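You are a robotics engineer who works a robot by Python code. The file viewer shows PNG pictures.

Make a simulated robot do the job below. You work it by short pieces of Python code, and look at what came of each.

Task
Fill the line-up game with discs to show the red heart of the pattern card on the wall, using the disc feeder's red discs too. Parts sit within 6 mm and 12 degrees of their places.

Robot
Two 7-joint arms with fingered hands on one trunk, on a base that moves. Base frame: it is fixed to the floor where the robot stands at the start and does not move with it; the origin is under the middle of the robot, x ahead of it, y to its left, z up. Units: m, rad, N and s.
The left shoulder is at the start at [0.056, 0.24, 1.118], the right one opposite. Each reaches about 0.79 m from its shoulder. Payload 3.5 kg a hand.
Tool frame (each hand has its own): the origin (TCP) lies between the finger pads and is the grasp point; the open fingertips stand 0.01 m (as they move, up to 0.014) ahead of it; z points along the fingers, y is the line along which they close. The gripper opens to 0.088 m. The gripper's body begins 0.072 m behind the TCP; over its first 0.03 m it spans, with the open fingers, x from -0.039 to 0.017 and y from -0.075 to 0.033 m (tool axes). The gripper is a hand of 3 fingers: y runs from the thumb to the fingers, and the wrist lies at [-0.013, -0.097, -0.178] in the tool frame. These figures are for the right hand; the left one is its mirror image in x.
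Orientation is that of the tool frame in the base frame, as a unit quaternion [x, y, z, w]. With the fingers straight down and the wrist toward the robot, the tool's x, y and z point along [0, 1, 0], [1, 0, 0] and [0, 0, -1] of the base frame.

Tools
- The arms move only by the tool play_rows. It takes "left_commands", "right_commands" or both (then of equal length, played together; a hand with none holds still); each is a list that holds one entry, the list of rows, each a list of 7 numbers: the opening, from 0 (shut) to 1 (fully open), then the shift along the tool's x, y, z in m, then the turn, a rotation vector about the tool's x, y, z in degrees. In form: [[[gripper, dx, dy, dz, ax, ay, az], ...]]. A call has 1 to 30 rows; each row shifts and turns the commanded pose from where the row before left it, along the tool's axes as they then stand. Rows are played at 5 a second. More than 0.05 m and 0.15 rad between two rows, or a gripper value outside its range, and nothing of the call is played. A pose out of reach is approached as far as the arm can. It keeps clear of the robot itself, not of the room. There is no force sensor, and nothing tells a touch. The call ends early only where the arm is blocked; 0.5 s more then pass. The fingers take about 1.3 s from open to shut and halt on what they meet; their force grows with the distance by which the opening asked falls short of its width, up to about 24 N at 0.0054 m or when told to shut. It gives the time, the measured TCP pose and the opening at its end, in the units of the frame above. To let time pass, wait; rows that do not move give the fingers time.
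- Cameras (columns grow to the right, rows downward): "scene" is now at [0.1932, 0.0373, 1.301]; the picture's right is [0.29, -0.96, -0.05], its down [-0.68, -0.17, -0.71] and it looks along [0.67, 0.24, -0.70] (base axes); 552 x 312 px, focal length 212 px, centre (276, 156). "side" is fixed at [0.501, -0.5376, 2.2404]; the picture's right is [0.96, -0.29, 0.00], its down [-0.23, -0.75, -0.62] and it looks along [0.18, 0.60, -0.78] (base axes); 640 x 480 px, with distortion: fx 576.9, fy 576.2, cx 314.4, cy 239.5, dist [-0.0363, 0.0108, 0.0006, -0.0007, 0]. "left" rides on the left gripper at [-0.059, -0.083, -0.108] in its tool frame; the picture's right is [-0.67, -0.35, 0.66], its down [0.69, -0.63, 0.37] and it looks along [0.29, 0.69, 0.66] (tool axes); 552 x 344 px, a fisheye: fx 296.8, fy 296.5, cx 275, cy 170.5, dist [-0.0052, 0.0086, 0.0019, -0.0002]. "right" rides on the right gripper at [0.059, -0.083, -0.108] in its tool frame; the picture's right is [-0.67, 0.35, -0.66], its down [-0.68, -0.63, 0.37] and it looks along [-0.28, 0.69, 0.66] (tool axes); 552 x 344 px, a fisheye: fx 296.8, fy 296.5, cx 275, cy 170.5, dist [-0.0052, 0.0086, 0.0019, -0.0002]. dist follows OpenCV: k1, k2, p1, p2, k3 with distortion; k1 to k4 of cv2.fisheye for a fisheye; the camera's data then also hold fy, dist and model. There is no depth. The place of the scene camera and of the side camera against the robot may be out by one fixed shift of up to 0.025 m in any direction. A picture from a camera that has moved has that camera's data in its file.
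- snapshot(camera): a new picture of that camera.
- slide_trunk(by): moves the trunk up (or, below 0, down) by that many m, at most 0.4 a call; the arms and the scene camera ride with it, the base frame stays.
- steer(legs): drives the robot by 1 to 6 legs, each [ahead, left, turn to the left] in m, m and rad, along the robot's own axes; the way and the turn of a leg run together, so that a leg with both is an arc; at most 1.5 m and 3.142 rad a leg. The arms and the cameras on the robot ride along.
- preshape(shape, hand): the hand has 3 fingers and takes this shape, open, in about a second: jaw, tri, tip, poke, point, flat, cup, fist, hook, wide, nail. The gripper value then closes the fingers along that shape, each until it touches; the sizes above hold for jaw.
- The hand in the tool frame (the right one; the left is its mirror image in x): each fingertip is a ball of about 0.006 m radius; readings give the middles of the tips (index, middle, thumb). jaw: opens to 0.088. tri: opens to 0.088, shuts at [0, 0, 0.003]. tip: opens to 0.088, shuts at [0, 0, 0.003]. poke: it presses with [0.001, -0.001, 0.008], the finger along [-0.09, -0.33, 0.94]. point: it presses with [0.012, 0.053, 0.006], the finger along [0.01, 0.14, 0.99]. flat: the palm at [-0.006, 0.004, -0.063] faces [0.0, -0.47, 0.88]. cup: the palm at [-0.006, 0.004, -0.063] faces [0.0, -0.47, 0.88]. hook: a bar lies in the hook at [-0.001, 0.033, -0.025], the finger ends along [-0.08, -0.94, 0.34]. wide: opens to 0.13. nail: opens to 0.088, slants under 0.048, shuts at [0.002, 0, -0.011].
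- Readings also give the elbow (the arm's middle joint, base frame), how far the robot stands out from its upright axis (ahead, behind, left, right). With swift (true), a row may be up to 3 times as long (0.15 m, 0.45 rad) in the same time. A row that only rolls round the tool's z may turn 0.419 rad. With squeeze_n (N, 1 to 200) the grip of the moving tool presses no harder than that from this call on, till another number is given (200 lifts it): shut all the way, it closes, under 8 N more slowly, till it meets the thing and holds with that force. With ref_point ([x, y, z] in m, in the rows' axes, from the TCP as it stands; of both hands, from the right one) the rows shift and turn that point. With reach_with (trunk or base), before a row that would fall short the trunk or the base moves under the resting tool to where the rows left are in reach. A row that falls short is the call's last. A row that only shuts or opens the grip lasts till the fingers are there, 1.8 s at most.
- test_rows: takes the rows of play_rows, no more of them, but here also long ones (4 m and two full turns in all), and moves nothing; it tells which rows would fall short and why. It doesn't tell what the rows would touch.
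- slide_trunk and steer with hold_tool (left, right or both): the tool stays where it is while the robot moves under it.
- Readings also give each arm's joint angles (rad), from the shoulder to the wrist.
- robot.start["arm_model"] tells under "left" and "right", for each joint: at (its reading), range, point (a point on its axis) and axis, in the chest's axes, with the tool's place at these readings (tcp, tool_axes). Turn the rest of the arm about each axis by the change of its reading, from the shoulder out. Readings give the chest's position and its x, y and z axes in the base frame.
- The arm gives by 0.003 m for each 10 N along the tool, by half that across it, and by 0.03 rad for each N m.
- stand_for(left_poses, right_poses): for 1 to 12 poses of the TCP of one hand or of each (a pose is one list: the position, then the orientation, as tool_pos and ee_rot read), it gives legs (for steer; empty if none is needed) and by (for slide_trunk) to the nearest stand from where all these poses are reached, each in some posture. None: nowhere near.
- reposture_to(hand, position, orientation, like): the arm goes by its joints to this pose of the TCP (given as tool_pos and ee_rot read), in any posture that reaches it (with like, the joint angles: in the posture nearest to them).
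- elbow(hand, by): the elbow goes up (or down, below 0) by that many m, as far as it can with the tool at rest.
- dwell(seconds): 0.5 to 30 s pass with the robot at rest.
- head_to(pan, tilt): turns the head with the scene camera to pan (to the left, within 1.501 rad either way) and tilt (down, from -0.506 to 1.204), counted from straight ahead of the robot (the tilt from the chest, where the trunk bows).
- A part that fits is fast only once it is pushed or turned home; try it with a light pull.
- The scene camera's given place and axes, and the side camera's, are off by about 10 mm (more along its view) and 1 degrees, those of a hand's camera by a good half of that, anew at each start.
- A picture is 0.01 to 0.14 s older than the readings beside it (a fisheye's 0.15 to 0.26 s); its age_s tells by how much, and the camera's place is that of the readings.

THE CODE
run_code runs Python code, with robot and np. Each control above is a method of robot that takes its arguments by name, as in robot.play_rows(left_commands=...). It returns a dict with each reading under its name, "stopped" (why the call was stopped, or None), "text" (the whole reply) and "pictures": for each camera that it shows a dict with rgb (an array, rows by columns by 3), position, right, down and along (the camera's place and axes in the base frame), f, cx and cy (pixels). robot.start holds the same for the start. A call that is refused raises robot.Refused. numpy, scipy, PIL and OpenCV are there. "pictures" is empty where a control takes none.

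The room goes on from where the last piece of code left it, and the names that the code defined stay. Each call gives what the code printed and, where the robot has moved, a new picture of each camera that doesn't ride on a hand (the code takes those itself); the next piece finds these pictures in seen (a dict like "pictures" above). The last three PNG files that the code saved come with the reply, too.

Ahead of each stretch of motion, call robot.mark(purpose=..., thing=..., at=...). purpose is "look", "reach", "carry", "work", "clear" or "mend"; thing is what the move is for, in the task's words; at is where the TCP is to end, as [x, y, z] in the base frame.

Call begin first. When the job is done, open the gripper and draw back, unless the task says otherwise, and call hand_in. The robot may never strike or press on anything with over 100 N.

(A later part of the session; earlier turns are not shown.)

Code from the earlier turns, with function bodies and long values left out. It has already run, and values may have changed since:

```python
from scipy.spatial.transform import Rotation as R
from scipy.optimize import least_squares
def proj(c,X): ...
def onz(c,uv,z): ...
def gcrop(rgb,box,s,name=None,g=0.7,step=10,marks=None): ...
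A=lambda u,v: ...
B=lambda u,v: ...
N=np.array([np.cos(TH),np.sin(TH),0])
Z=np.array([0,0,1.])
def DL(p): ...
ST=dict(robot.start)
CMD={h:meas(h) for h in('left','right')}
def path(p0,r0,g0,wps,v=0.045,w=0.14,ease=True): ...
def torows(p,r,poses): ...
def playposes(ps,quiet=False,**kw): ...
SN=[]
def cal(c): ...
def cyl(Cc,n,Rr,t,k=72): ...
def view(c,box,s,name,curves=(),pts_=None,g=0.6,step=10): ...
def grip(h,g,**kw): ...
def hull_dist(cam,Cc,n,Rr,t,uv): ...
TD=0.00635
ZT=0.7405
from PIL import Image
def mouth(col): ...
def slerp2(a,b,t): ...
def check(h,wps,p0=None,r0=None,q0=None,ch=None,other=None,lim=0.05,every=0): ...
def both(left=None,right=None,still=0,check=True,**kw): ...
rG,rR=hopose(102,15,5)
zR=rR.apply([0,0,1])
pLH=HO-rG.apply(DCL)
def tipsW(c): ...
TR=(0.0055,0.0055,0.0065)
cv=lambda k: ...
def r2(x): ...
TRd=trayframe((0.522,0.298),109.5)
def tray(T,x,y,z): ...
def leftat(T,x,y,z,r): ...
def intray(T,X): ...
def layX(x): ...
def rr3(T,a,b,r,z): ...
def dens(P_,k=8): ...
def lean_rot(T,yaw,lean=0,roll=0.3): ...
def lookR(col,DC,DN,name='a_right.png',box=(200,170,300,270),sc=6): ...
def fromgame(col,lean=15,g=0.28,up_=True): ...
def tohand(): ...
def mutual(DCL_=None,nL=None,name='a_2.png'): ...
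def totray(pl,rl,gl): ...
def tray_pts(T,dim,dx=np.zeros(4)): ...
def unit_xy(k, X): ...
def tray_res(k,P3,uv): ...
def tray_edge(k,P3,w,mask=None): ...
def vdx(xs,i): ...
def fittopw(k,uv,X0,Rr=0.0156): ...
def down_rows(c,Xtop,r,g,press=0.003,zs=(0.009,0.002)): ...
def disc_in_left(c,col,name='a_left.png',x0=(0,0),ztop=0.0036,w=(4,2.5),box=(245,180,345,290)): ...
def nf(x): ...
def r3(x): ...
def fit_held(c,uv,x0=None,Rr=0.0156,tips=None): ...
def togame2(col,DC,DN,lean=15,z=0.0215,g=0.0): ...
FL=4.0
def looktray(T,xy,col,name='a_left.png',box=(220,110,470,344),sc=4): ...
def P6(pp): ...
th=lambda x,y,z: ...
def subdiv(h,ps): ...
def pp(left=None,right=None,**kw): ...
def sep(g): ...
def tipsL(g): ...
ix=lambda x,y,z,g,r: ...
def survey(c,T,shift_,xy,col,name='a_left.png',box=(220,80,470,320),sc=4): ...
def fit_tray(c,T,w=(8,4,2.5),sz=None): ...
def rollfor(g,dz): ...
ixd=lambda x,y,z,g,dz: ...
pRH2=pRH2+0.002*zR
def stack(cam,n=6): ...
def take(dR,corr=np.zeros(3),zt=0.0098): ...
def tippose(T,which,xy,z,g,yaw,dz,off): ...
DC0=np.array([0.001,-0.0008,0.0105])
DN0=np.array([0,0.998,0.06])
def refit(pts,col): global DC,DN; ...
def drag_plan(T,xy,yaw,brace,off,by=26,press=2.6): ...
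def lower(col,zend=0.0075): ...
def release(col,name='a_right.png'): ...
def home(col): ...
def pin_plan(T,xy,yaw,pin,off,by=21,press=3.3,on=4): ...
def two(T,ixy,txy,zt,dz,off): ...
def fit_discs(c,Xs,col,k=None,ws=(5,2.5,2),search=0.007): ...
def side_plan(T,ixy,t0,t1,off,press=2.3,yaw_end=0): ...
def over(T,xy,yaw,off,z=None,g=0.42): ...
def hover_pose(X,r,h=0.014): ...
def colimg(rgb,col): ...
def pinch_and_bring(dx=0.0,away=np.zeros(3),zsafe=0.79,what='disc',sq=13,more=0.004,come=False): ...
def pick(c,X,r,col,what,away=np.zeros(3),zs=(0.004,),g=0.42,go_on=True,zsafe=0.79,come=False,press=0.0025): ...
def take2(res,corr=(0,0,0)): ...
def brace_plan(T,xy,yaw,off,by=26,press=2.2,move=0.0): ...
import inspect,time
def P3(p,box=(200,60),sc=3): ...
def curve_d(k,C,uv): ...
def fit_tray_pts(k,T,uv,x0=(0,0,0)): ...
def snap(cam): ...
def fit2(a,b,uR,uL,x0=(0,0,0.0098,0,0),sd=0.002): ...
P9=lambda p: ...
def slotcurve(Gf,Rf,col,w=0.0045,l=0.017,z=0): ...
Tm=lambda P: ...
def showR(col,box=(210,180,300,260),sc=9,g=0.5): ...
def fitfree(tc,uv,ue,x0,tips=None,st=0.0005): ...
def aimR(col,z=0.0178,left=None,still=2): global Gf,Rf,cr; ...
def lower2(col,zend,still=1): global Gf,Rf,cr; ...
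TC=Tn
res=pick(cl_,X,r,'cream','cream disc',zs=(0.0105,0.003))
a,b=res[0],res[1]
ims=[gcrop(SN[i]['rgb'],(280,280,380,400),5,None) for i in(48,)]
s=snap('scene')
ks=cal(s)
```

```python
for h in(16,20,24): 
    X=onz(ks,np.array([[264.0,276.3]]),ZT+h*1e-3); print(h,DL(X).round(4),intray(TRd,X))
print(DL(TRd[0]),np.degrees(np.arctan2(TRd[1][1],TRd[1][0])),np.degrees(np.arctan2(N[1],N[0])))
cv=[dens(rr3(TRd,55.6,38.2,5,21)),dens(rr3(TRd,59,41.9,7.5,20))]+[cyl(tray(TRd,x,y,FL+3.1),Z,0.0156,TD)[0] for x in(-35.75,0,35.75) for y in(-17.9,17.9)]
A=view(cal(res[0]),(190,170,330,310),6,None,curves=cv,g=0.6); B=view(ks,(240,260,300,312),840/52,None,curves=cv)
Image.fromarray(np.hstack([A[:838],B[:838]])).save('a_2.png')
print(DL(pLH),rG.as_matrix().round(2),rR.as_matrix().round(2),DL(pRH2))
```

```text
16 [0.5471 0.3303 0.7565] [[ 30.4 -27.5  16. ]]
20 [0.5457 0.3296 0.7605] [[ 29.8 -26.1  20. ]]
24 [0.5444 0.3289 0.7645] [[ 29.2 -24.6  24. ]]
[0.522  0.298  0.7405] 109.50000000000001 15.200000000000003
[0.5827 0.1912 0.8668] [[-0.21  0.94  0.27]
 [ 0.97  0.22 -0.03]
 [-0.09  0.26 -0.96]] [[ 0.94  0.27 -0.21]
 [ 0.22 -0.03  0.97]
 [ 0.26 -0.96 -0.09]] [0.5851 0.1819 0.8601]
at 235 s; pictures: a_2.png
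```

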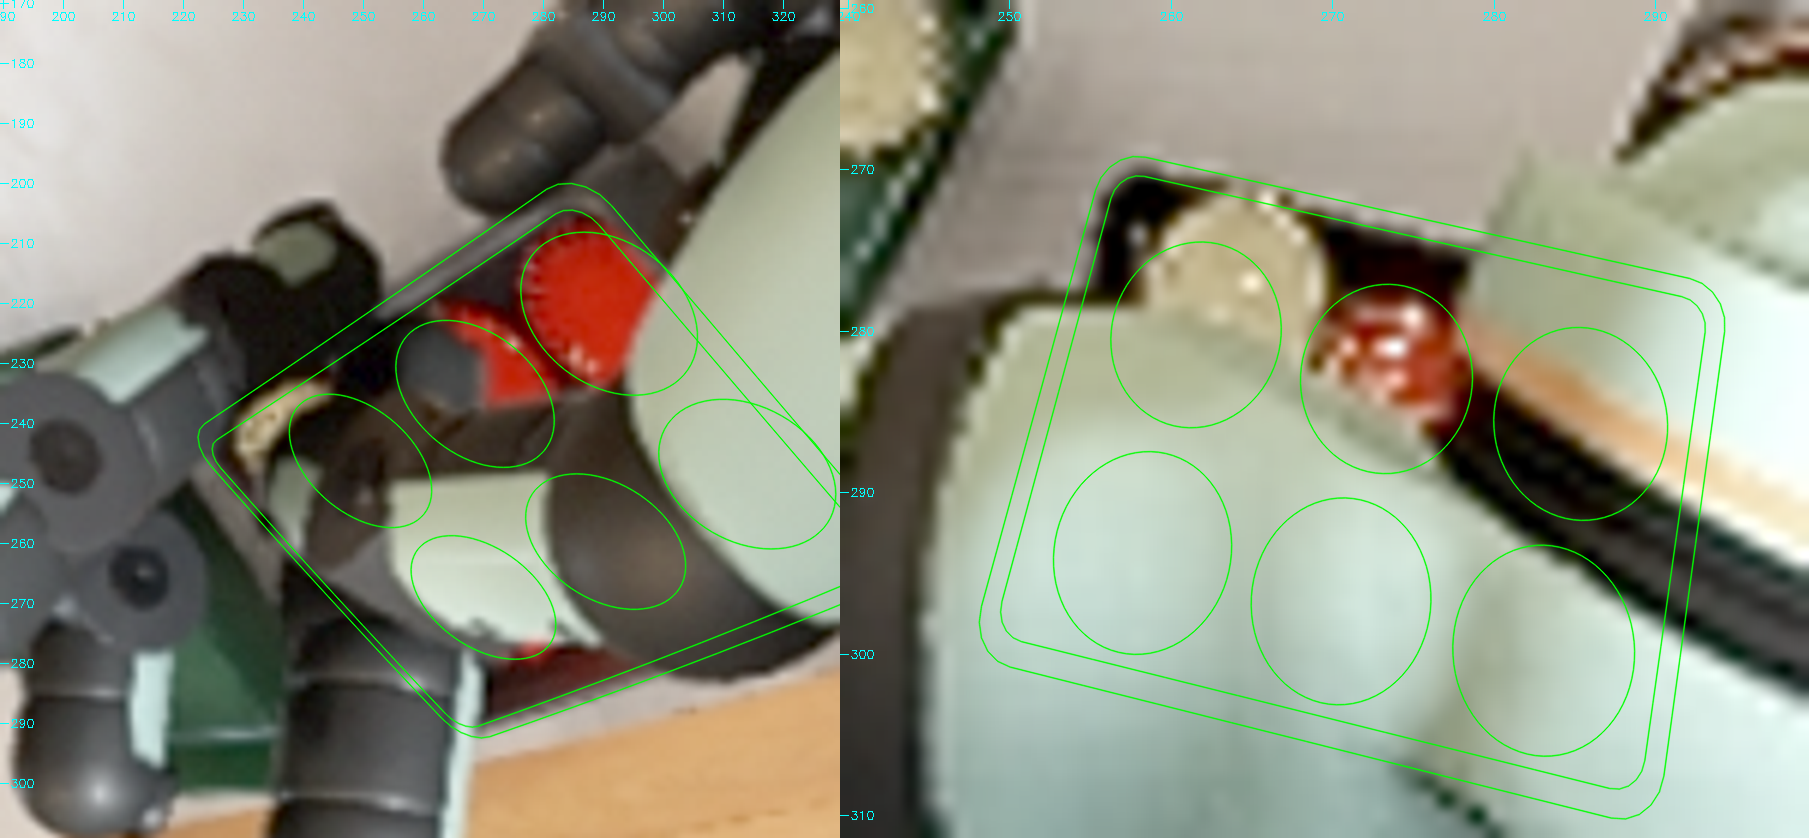

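```python
r=lean_rot(TRd,-24,0); pl=leftat(TRd,29,-22,16.4+6.5+12,r)+np.array([-0.001,-0.001,0.001])
robot.mark(purpose='mend',thing='dropped cream disc in the red tray',at=[float(a) for a in pl])
pL,rL_=CMD['left']
w=[(pL+0.035*zR+0.001*Z,rL_,0.1),(pl+0.035*Z+0.2*(pL-pl)*[1,1,0],slerp2(rL_,r,0.85),0.40),(pl,r,0.40,0.03)]
robot_ok=both(left=w,still=2,squeeze_n=10)
cl_=snap('left'); k=cal(cl_)
cv=[dens(rr3(TRd,55.6,38.2,5,21)),dens(rr3(TRd,59,41.9,7.5,20))]+[cyl(tray(TRd,x,y,FL+3.1),Z,0.0156,TD)[0] for x in(-35.75,0,35.75) for y in(-17.9,17.9)]
Image.fromarray(np.hstack([view(k,(200,130,420,344),4,None,g=0.6),view(k,(200,130,420,344),4,None,curves=cv,g=0.6)])).save('a_left.png')
```

```text
left n 13 t 238.0 dlz [0.5412 0.3299 0.779 ] err mm [ 0.9  2.  -0.7] deg [ 0.15 -0.13 -0.14] open 0.0338 j [ 0.1  -0.04 -0.52  1.79  0.25 -2.44  2.52]
at 238 s; pictures: scene, side, a_left.png
```

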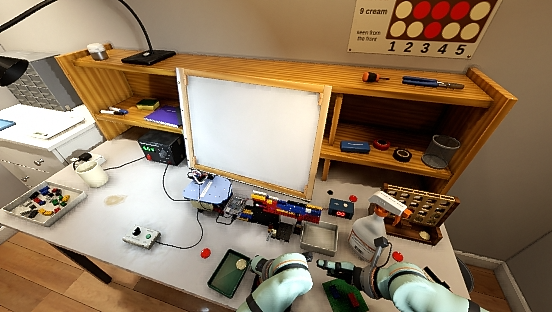

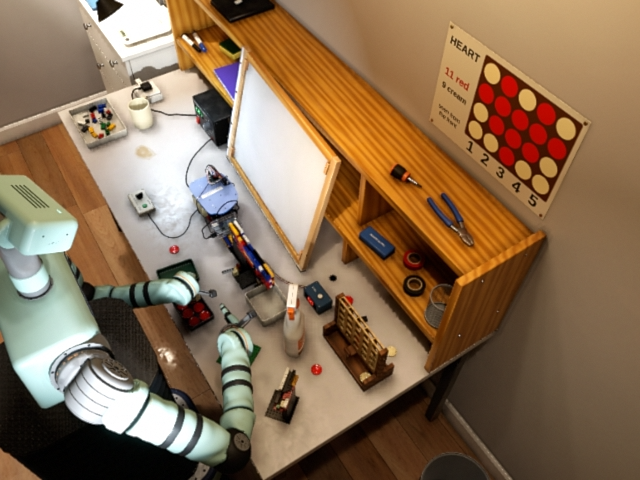

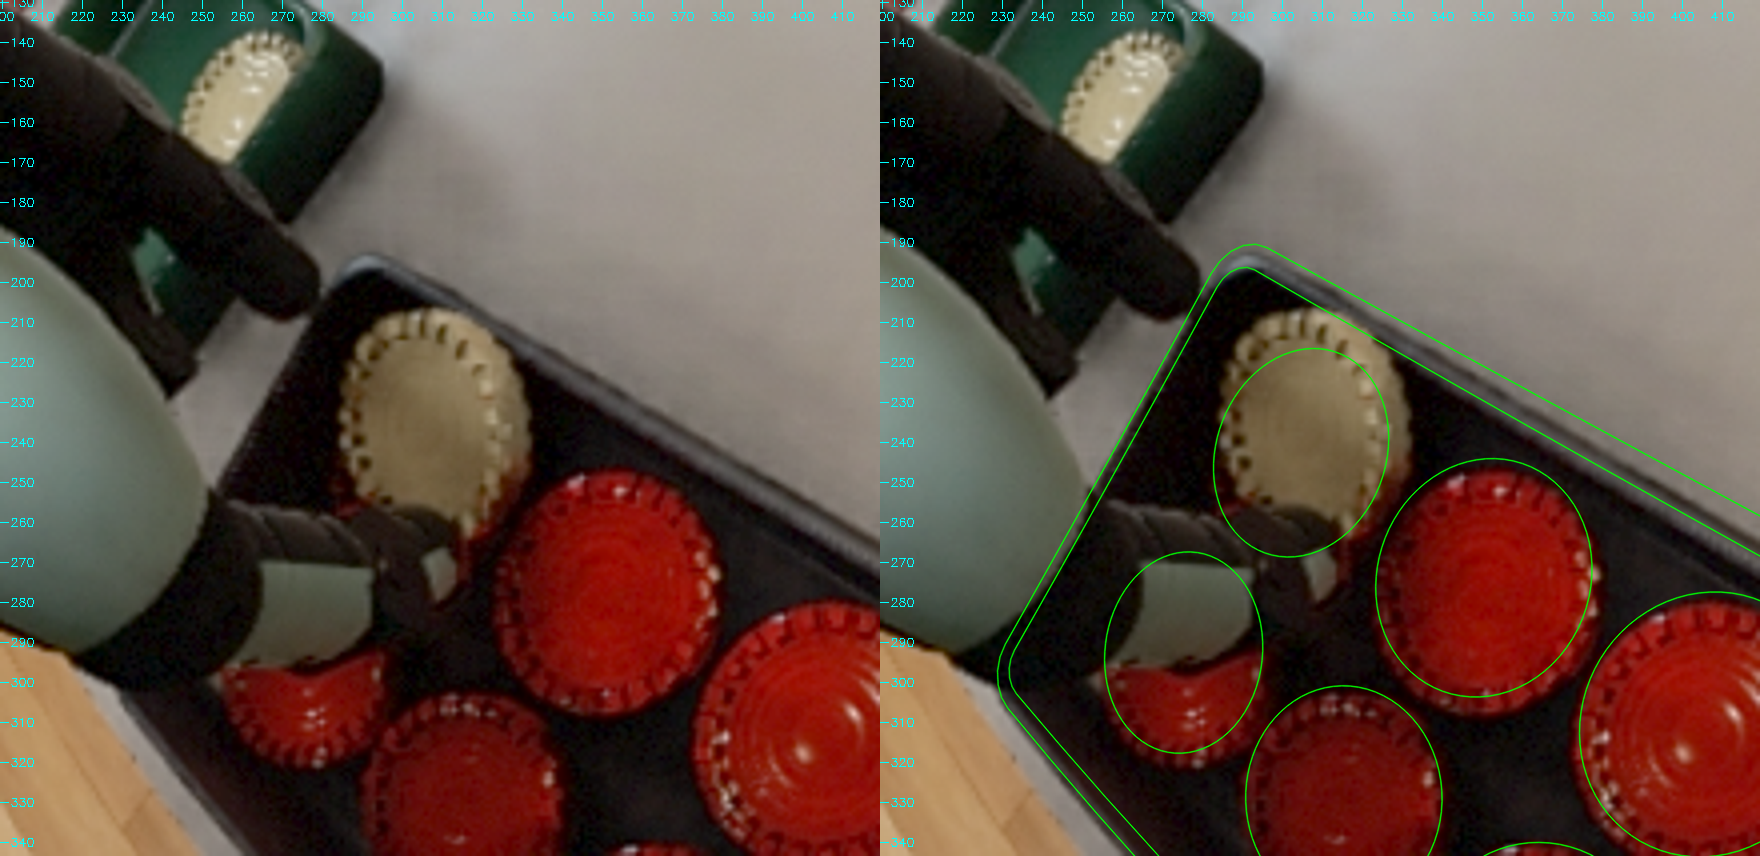

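```python
GRID=[(x,y) for x in(-35.75,0,35.75) for y in(-17.9,17.9)]
Xs,pts_=fit_discs(cl_,[tray(TRd,x,y,FL+3.1) for x,y in[(0,-17.9),(-35.75,-17.9),(0,17.9),(35.75,17.9)]],'red',k,search=0.004); print(intray(TRd,Xs),[len(p) for p in pts_])
Image.fromarray(view(k,(270,195,350,275),11,None,g=0.55)).save('a_left.png')
```

```text
[[ -0.7 -15.7   7.1]
 [-35.3 -16.3   7.1]
 [  0.9  19.2   7.1]
 [ 36.4  20.6   7.1]] [49, 44, 30, 21]
at 238 s; pictures: a_left.png
```

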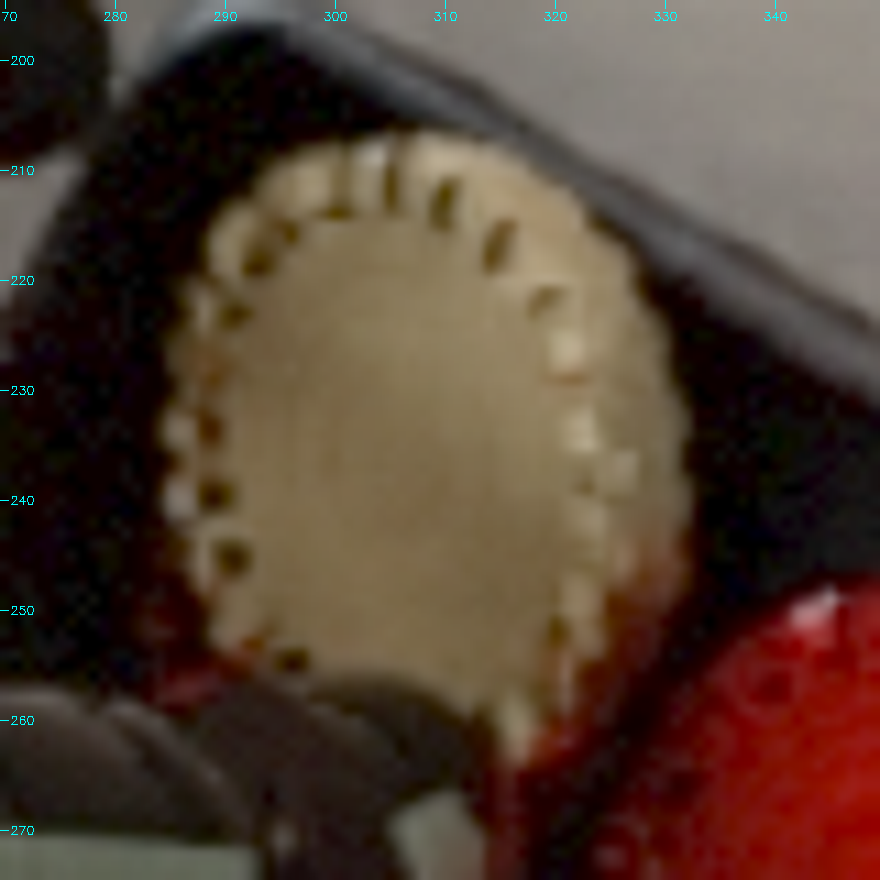

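```python
TRd0=TRd; TRd=(tray(TRd,0.2,1.8,0),TRd[1],TRd[2])
P11=lambda p:np.array(p,float)/11+np.array([270,195])-0.5
uv=P11([(207,240),(260,170),(330,140),(410,130),(490,140),(570,190),(635,255),(668,330),(690,430),(693,500),(683,575),(165,350),(160,430),(163,505),(190,580),(215,645)])
ue=P11([(600,345),(628,470),(625,555),(600,640),(565,710),(520,760)])
def fitw(k,uv,ue,C0,n0,zc=None,sz=0.002):
    e1=np.cross(n0,[1,0,0.01]); e1/=np.linalg.norm(e1); e2=np.cross(n0,e1)
    def nn(x): n=n0+x[3]*e1+x[4]*e2; return n/np.linalg.norm(n)
    def f(x):
        n=nn(x); C=x[:3]; cs=cyl(C,n,0.0156,0.0062); top=cs[0] if np.linalg.norm(cs[0].mean(0)-k['position'])<np.linalg.norm(cs[1].mean(0)-k['position']) else cs[1]
        nr=proj(k,top); nr=np.concatenate([np.linspace(nr[i],nr[i+1],8) for i in range(len(nr)-1)])
        de=np.array([np.linalg.norm(nr-u,axis=1).min() for u in ue]) if len(ue) else []
        return np.r_[hull_dist(k,C,n,0.0156,0.0062,uv)/0.5,de,[] if zc is None else [(C[2]-zc)/sz]]
    so=least_squares(f,np.r_[C0,0,0],x_scale=[.001]*3+[.03,.03]); print('res',(so.fun*0.5).round(1)); return so.x[:3],nn(so.x)
C,n=fitw(k,uv,ue,tray(TRd,30,-22,15),Z); print(intray(TRd,C),[n@TRd[1],n@TRd[2],n[2]])
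cv=[dens(rr3(TRd,55.6,38.2,5,21)),dens(rr3(TRd,59,41.9,7.5,20))]+list(cyl(C,n,0.0156,0.0062))+[cyl(tray(TRd,35.75,-17.9,7.1),Z,0.0156,0.0062)[0]]
view(k,(270,185,350,275),10,'a_left.png',curves=cv,g=0.55)
ks=cal(snap('scene')); print(proj(ks,C))
```

```text
res [-0.6  0.3  0.5  0.5  0.  -0.4  0.1 -0.3 -0.6 -0.6 -0.5 -0.3 -0.3  0.2 -0.2  0.4  0.7  0.7  0.7  0.5  0.6  0.8]
[[ 28.4 -25.5  19.9]] [np.float64(-0.02271804965333184), np.float64(0.38333967343476005), np.float64(0.9233279942636206)]
[[264.0784 277.106 ]]
at 238 s; pictures: a_left.png
```

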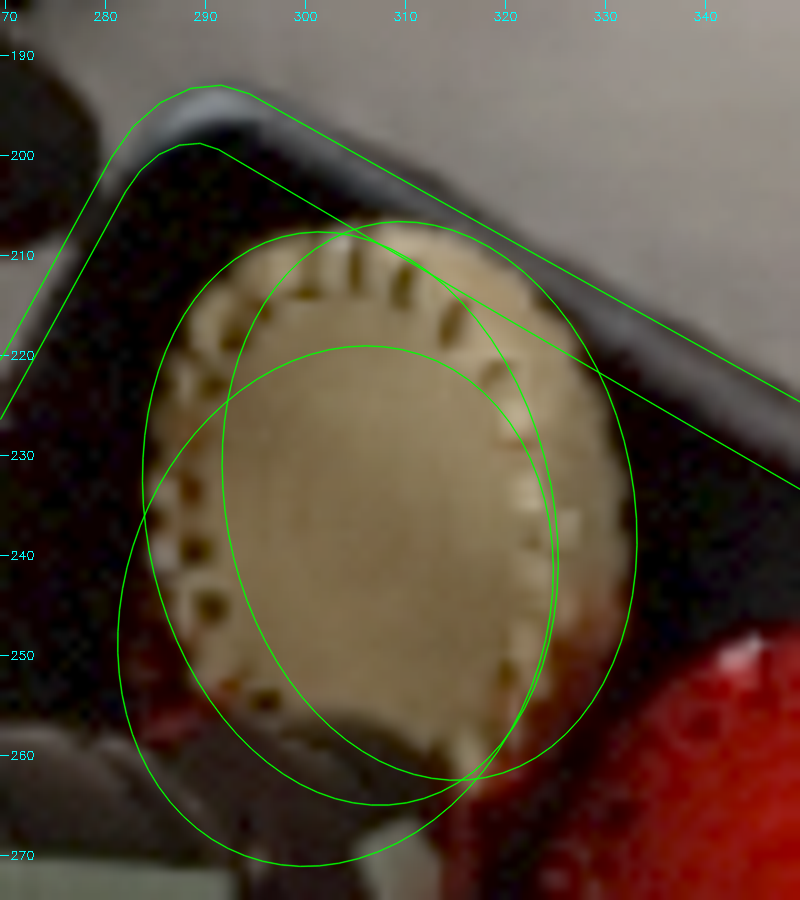

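```python
def squareto(n,ydir):
    y=ydir-(ydir@n)*n; y/=np.linalg.norm(y); z=-n; return R.from_matrix(np.stack([np.cross(y,z),y,z],1))
a_=np.radians(-12); yd=np.cos(a_)*TRd[1]+np.sin(a_)*TRd[2]
off=CMD['left'][0]-cl_['tp']; g=0.395
for f_ in(1,0.7):
    n_=f_*n+(1-f_)*Z; n_/=np.linalg.norm(n_); y_=yd-(yd@n)*n; y_/=np.linalg.norm(y_); n_=n_-(n_@y_)*y_; n_/=np.linalg.norm(n_); r=squareto(n_,y_)
    pT=C+0.0006*n+y_*0.0219-r.apply(tipsL(g)[0])
    print(intray(TRd,[pT+r.apply(t) for t in tipsL(g)]))
    w=[(pT+off+0.012*Z,r,g),(pT+off,r,g)]
    t=robot.test_rows(left_commands=[torows(*CMD['left'],w)]); print(t['text'][:400])
    print(check('left',w))
```

```text
[[ 49.9 -29.   22.6]
 [  3.3 -20.3  18.4]]
every row is in reach
left fingertips at the last pose, as now bent (base frame): [[0.435, 0.48, 0.763], [0.418, 0.447, 0.798], [0.442, 0.434, 0.759]]
left rows 4 ikerr 0.0000 end q [-0.07 -0.14 -0.56  1.72 -0.35 -1.99  2.68] min|j6| 1.99 {'table': (13, 1, 3)}
[-0.0733 -0.136  -0.5566  1.7228 -0.3546 -1.9895  2.6774]
[[ 49.9 -29.   22.6]
 [  3.3 -20.3  18.5]]
every row is in reach
left fingertips at the last pose, as now bent (base frame): [[0.435, 0.48, 0.763], [0.422, 0.447, 0.8], [0.442, 0.434, 0.76]]
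left rows 4 ikerr 0.0000 end q [-0.03 -0.19 -0.5   1.69 -0.29 -2.08  2.62] min|j6| 2.08 {'table': (13, 1, 3)}
[-0.033  -0.1873 -0.5     1.6936 -0.2923 -2.0839  2.6174]
at 238 s; pictures: scene, side
```

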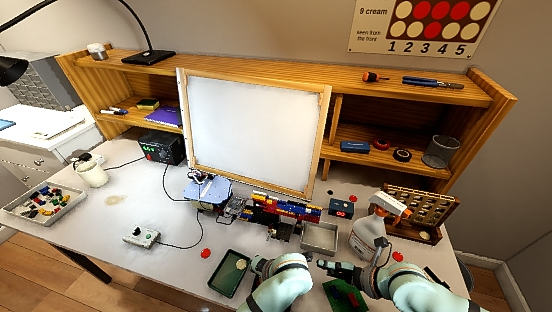

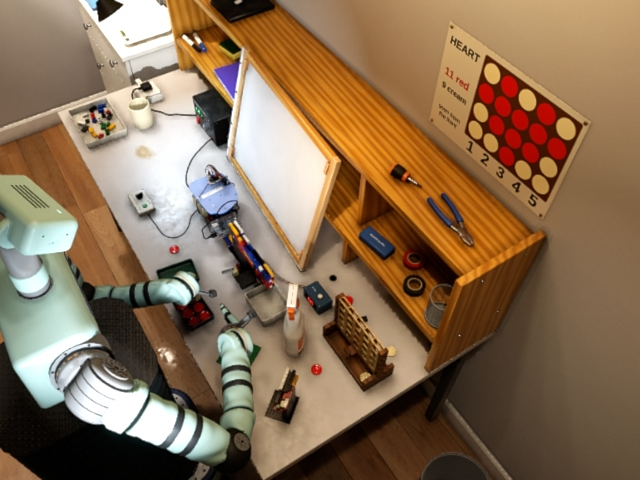

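```python
r=squareto(n,yd); y_=r.apply([0,1,0]); pT=C+0.0006*n+y_*0.0219-r.apply(tipsL(g)[0])
robot.mark(purpose='reach',thing='dropped cream disc in the red tray',at=[float(a) for a in pT])
pp(left=[(pT+off+0.0105*Z,r,g)]*3)
cl_=snap('left'); k=cal(cl_); print(intray(TRd,tipsW(cl_)[[0,2]]))
cv=[dens(rr3(TRd,55.6,38.2,5,21)),dens(rr3(TRd,59,41.9,7.5,20))]+list(cyl(C,n,0.0156,0.0062))+[cyl(tray(TRd,x,y,FL+3.1),Z,0.0156,TD)[0] for x,y in GRID[:4]]
Image.fromarray(np.hstack([view(k,(250,180,360,290),8,None,g=0.55),view(k,(250,180,360,290),8,None,curves=cv,g=0.55)])).save('a_left.png')
```

```text
left n 6 t 239.3 dlz [0.542  0.3259 0.7739] err mm [ 1.4  1.4 -1.4] deg [-0.08  0.07 -0.01] open 0.0342 j [ 0.03  0.01 -0.68  1.76 -0.05 -2.25  2.92]
[[ 48.6 -29.5  33.3]
 [  3.3 -21.5  29. ]]
at 239 s; pictures: scene, side, a_left.png
```

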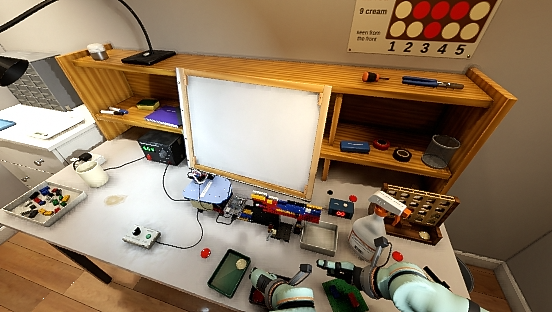

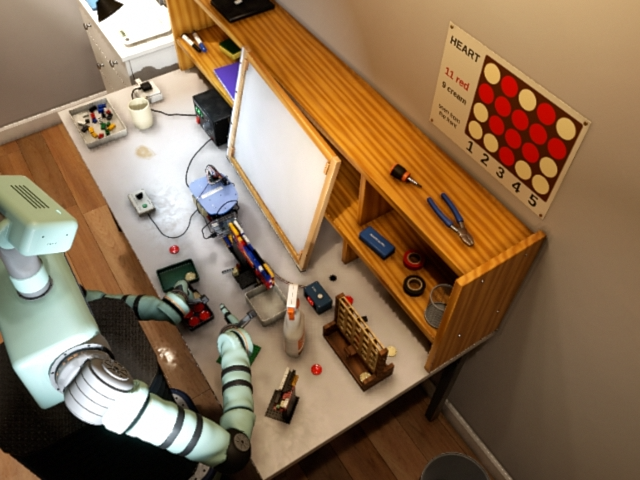

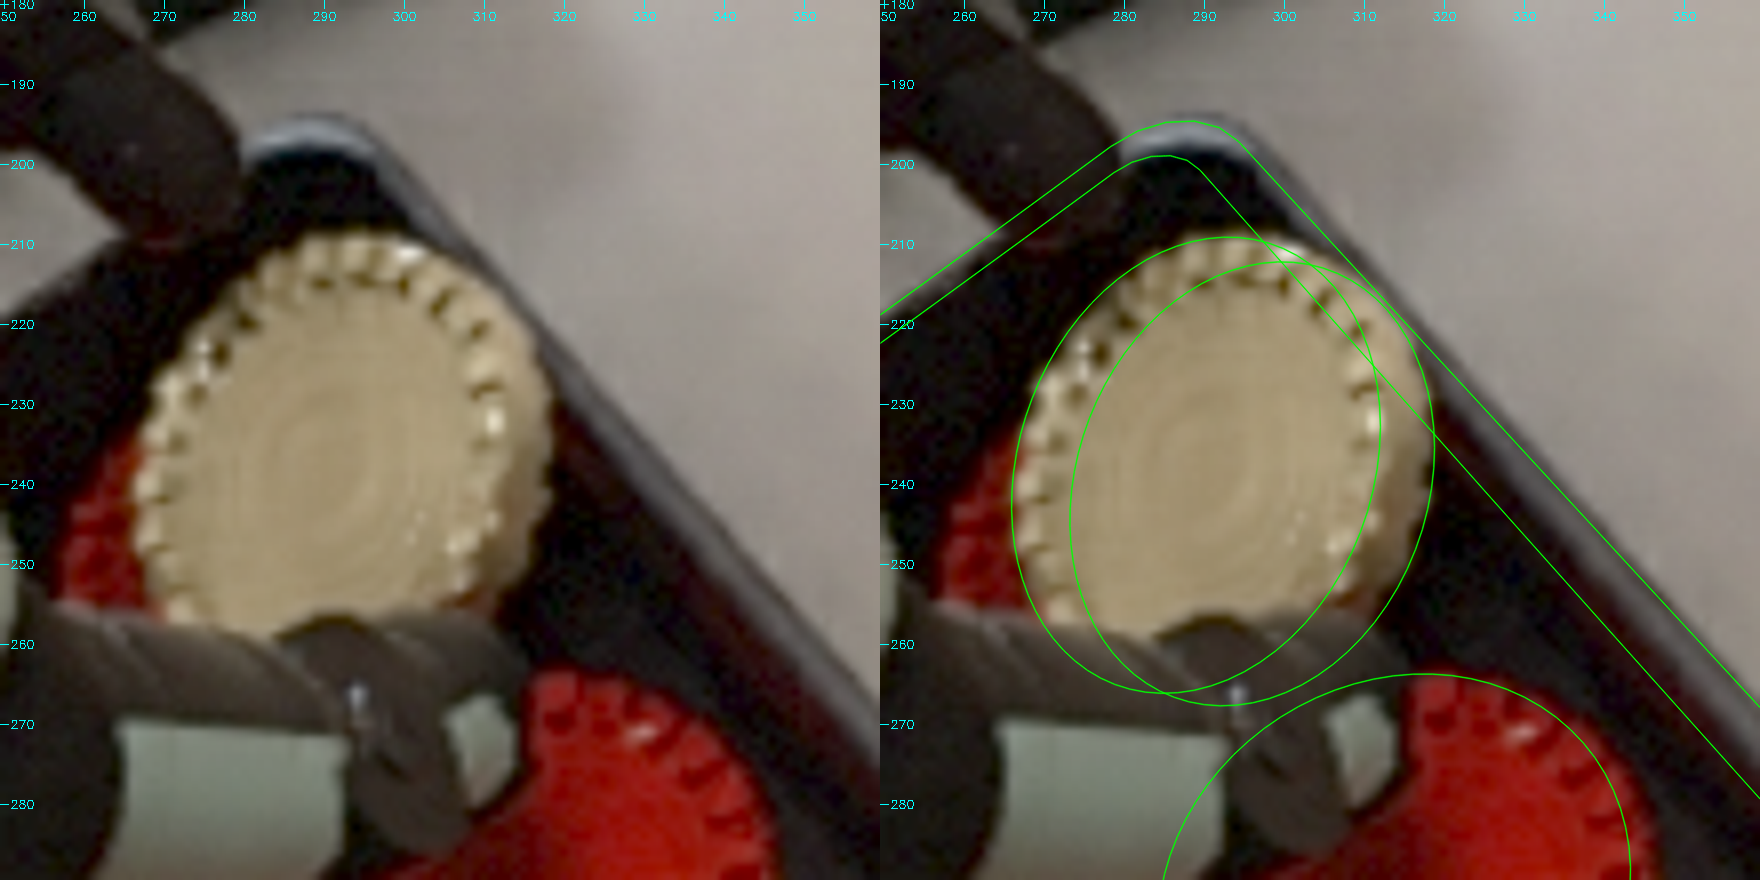

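```python
off=CMD['left'][0]-cl_['tp']; q=pT+off+0.0004*y_
pp(left=[(q+0.004*Z,r,g),(q,r,g),(q,r,g)])
c1=snap('left'); k=cal(c1); print(intray(TRd,tipsW(c1)[[0,2]]),'disc in tool',(c1['tr'].inv().apply(C-c1['tp'])*1000).round(1))
Image.fromarray(np.hstack([view(k,(250,180,360,290),8,None,g=0.55),view(k,(250,180,360,290),8,None,curves=cv,g=0.55)])).save('a_left.png')
```

```text
left n 3 t 240.0 dlz [0.5435 0.328  0.7653] err mm [ 3.4  2.5 -0.2] deg [-0.19  0.06  0.02] open 0.0342 j [ 0.04  0.02 -0.68  1.73 -0.05 -2.22  2.93]
[[ 50.6 -31.2  24.8]
 [  5.3 -23.1  20.4]] disc in tool [ 1.8 -0.1  4.5]
at 240 s; pictures: scene, side, a_left.png
```

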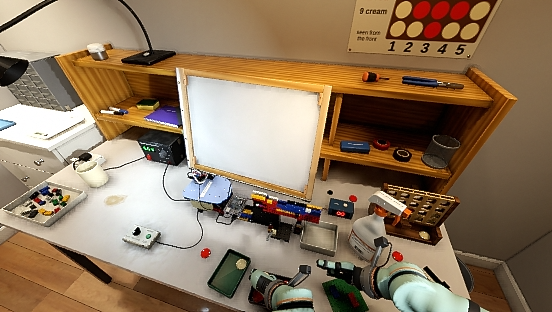

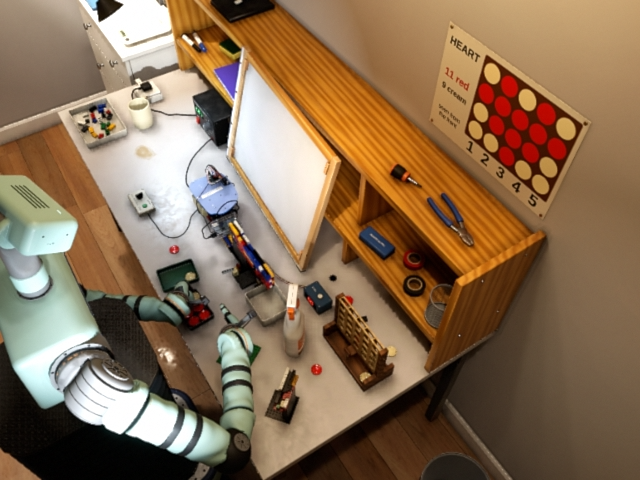

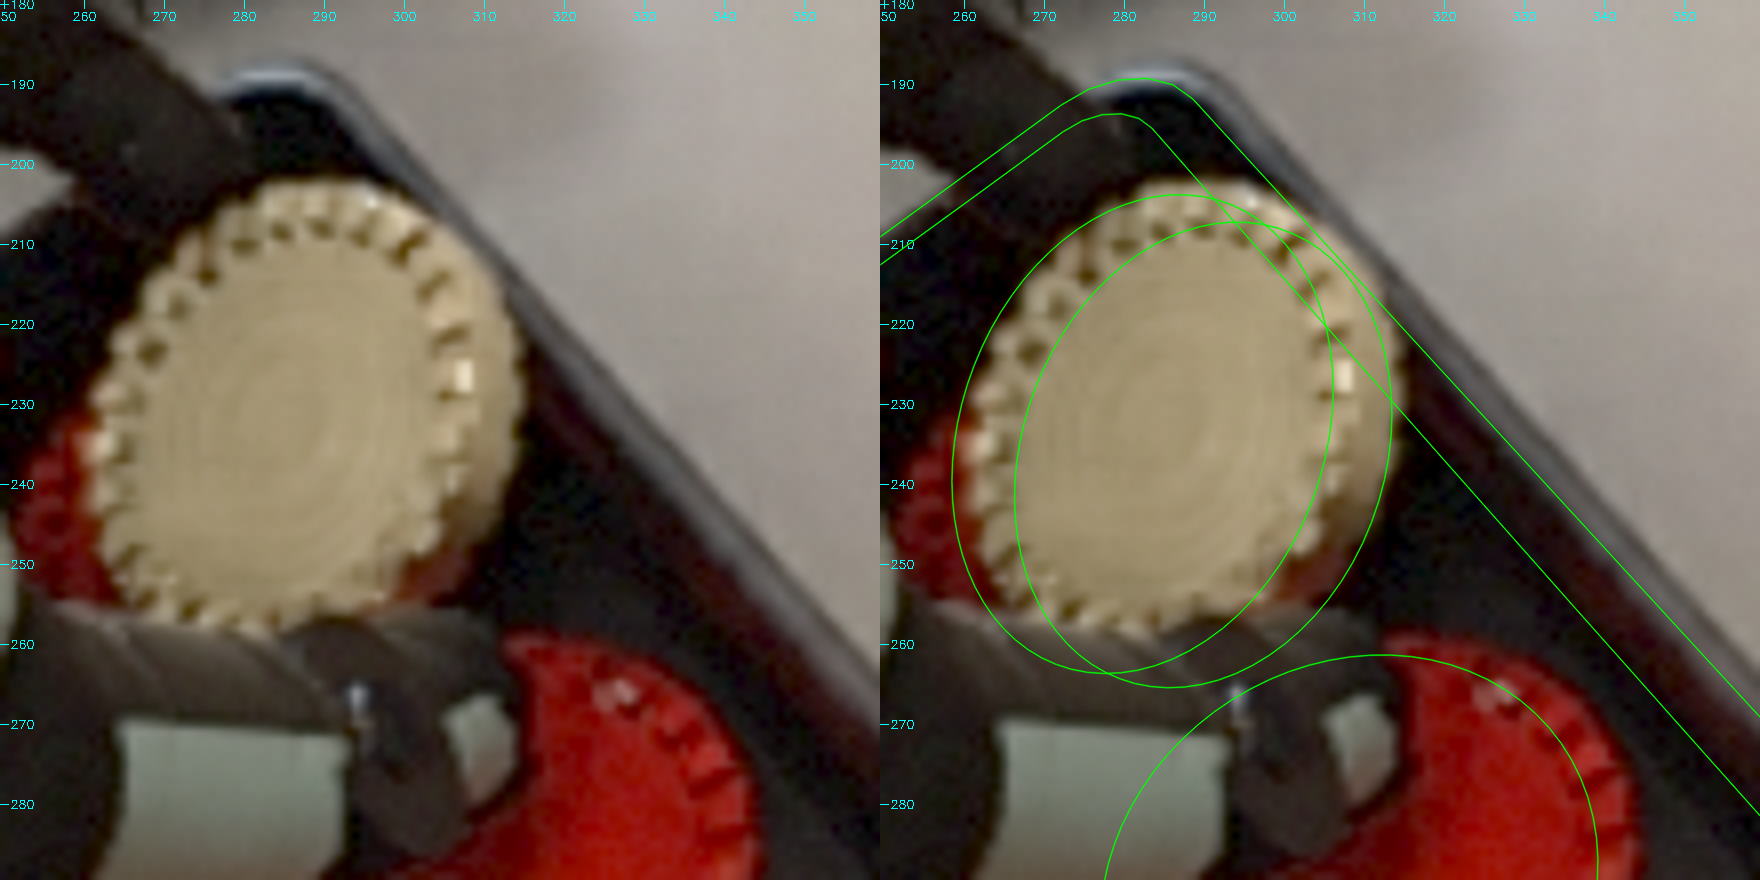

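```python
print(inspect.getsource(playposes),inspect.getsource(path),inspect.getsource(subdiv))
q1=q-0.001*Z+r.apply([0.0004,0,0])
playposes({'left':[(q1,r,g-0.02),(q1,r,0.0)]},squeeze_n=6)
print(ST['left_fingertips'])
```

```text
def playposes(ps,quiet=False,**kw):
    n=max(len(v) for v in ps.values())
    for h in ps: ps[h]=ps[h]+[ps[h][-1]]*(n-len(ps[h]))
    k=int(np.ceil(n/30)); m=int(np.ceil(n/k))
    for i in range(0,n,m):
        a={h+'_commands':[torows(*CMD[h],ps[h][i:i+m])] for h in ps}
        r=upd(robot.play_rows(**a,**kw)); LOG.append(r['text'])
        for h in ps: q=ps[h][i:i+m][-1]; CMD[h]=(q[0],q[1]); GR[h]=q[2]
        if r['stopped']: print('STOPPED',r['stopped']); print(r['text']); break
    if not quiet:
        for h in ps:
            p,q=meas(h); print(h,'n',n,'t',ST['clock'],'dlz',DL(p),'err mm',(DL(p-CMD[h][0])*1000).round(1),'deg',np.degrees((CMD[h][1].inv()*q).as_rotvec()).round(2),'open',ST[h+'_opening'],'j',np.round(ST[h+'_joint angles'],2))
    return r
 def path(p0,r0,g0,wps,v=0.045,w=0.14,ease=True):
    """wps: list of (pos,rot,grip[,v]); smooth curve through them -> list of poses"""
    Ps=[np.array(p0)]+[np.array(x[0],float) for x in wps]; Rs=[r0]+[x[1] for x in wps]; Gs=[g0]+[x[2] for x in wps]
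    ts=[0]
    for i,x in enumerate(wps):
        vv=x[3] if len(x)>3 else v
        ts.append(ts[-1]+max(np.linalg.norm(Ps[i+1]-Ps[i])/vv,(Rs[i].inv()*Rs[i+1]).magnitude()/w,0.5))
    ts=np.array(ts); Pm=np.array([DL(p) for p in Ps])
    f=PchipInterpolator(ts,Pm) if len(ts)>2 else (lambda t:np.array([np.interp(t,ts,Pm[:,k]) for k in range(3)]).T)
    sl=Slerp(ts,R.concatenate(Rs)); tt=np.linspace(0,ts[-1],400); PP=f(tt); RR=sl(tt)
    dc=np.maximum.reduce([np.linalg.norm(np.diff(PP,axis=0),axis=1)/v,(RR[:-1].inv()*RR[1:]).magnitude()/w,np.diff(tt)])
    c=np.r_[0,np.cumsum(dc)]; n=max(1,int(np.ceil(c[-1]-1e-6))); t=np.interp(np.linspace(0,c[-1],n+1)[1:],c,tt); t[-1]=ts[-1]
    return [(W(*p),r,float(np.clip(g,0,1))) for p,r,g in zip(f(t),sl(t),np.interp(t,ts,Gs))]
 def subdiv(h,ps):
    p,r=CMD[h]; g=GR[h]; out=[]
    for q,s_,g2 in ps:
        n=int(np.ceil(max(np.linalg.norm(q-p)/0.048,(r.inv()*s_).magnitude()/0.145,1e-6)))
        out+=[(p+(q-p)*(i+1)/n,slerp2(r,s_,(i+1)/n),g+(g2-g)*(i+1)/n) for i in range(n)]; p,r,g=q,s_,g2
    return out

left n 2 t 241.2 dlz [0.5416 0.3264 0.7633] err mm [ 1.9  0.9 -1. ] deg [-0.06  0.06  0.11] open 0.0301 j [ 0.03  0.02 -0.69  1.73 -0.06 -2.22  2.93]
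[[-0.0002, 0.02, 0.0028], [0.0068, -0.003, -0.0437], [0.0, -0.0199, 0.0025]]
at 241 s; pictures: scene, side
```

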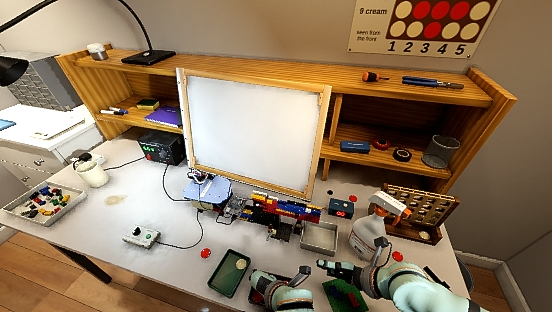

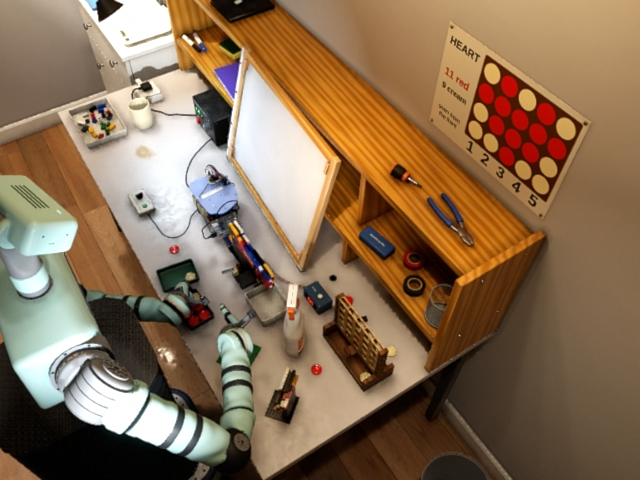

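```python
CORR=np.array([-0.0022,-0.0016,0.002])   # the left hand's usual miss at the hand-over, reversed
H=pLH+CORR+rG.apply([0,0,0.0033])
robot.mark(purpose='carry',thing='cream disc to the right hand',at=[float(a) for a in H])
p0,r0=CMD['left']
w=[(p0+0.012*n+0.004*Z,r0,0.0,0.012),(p0+0.055*Z+0.004*N,slerp2(r0,rG,0.25),0.0),(H+0.085*zR+0.002*Z-0.012*N,slerp2(r0,rG,0.75),0.0),(H+0.035*zR,rG,0.0),(H,rG,0.0,0.025)]
both(left=w,still=1,squeeze_n=2)
res=mutual(np.array([0,0,0.0035]))
```

```text
left n 15 t 244.6 dlz [0.5846 0.1919 0.862 ] err mm [ 3.6  2.  -3.6] deg [ 0.3   0.16 -0.03] open 0.0289 j [ 0.6   0.44 -1.17  2.05  0.36 -1.83  1.96]
disc in right tool [0.8 0.1 9.7] left open 0.0289 left tips [[0.0002, 0.0208, 0.0041], [0.0001, -0.021, 0.0014]]
at 245 s; pictures: scene, side, a_2.png
```

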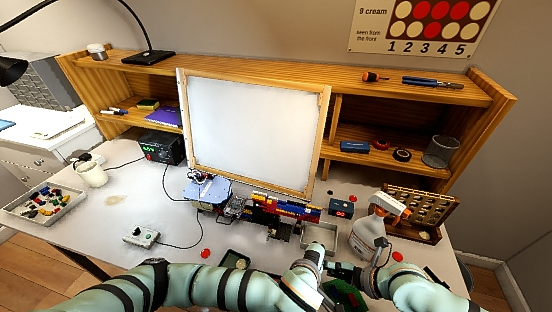

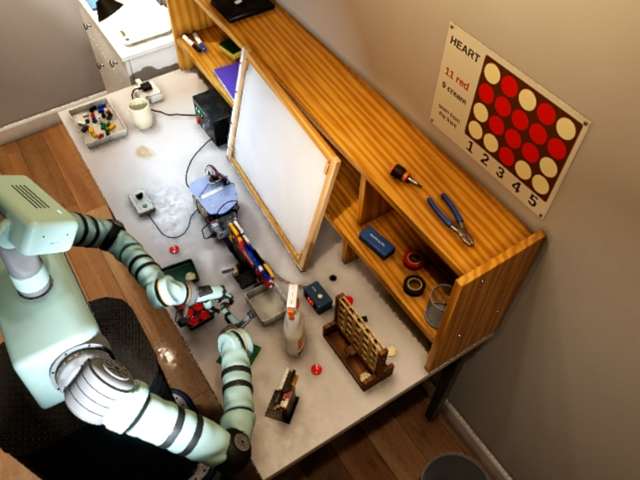

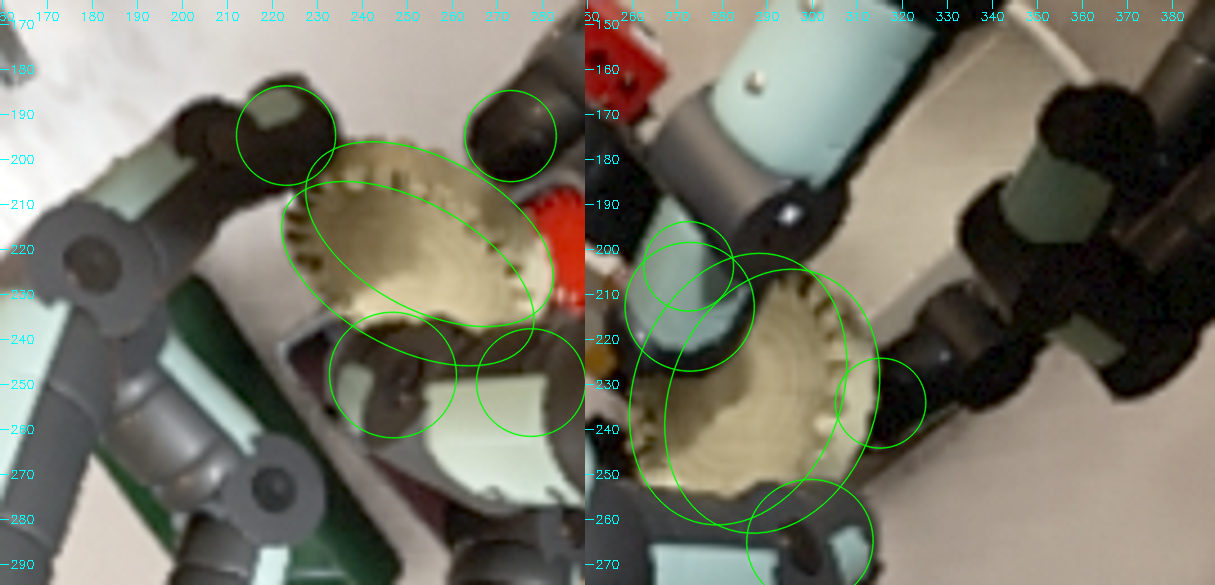

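```python
robot.mark(purpose='reach',thing='disc in the left hand',at=[float(a) for a in CMD['right'][0]])
t0=ST['clock']; grip('right',0.0,quiet=True,squeeze_n=8); print(ST['clock']-t0,ST['right_fingertips'][0::2])
dd=ST['right_fingertips'][0][1]-ST['right_fingertips'][2][1]; print(dd)
if dd>0.0125:
    off=np.array([0.0005,-0.0015,0.001])
    st,rowsL,endL=brace_plan(TC,(34.5,-18.6),100,off); print(endL)
    pL,rL_=CMD['left']
    wl=[(pL+0.0005*Z,rL_,0.42,0.001)]+totray(st[0]+0.003*Z,st[1],st[2]); wl[1]=(wl[1][0],wl[1][1],0.42)
    print(check('left',wl))
```

```text
1.700000000000017 [[0.0002, 0.0046, 0.0036], [-0.0002, -0.0104, 0.0011]]
0.015
[30.8534  2.081 ]
left rows 14 ikerr 0.0000 end q [ 0.15 -0.27  0.01  1.73 -0.04 -2.22  2.26] min|j6| 1.80 {'ramp': (44, 12, 13), 'table': (21, 0, 13)}
[ 0.1524 -0.2666  0.0067  1.7287 -0.0367 -2.2194  2.2642]
at 246 s; pictures: scene, side
```

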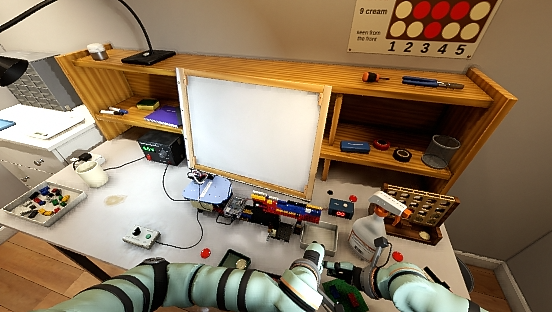

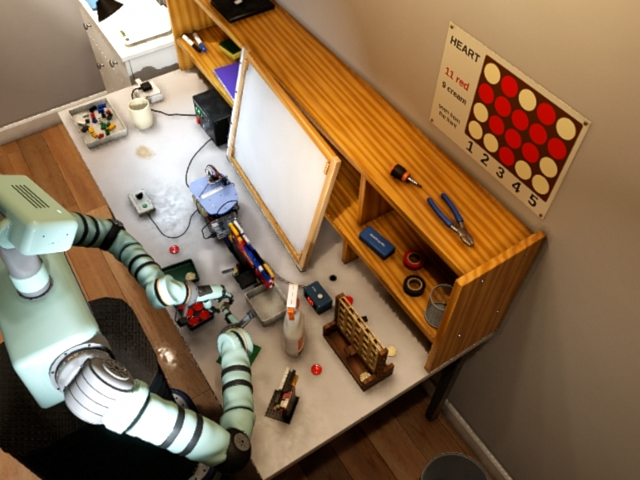

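```python
st,rowsL=side_plan(TC,(49.3,-31.9),(34,-18.5),(8,-1.5),off)
grip('left',0.42,quiet=True,squeeze_n=10)
robot.mark(purpose='carry',thing='cream disc to column 1',at=[float(a) for a in mouth(1)+0.03*Z])
both(left=totray(st[0]+0.003*Z,st[1],st[2]), right=togame2(1,DC0,DN0,z=0.0205), still=2, squeeze_n=6)
cr,Gf,Rf,p=lookR(1,DC0,DN0,name=None); DC,DN=DC0.copy(),DN0.copy(); showR(1); print(cr['tips'])
cl_=snap('left')
Tn,Xs=survey(cl_,TC,(0,0),[(34.5,-18.6)],'cream',box=(170,110,420,350))
```

```text
left n 19 t 252.2 dlz [0.5756 0.4063 0.7705] err mm [ 4.   1.5 -2.9] deg [ 0.11  0.03 -0.26] open 0.0065 j [ 0.83  1.21 -1.58  1.87  0.24 -0.22  1.03]
right n 19 t 252.2 dlz [ 0.8548 -0.0113  0.9548] err mm [-1.3  1.4  0.9] deg [ 0.06  0.23 -0.13] open 0.0022 j [ 1.18  0.82 -1.09  1.22  1.3  -0.89  1.07]
game fit: off mm [-1.6 -0.4  0.6] rot deg [ 0.03  0.   -0.03] n 258 rms 0.3
disc vs mouth mm [-0.1  1.8 20.8] yaw,tilt deg [ 0.2 -0. ]
tips in game [[4.8, -0.8, 27.5], [-9.3, -1.8, 27.9]]
[[ 0.0002  0.0046  0.0036]
 [-0.0081 -0.0016 -0.0495]
 [-0.0006 -0.0095  0.0022]]
tray moved [[1.9, -1.3, 0.0]] 0.7 71
discs [[33.7, -18.3]] [39] index, thumb [[50.9, -31.0, 27.1], [36.3, -16.5, 26.3]] tray at [0.5356 0.4361 0.7403] 7.7
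at 252 s; pictures: scene, side, a_right.png, a_left.png
```

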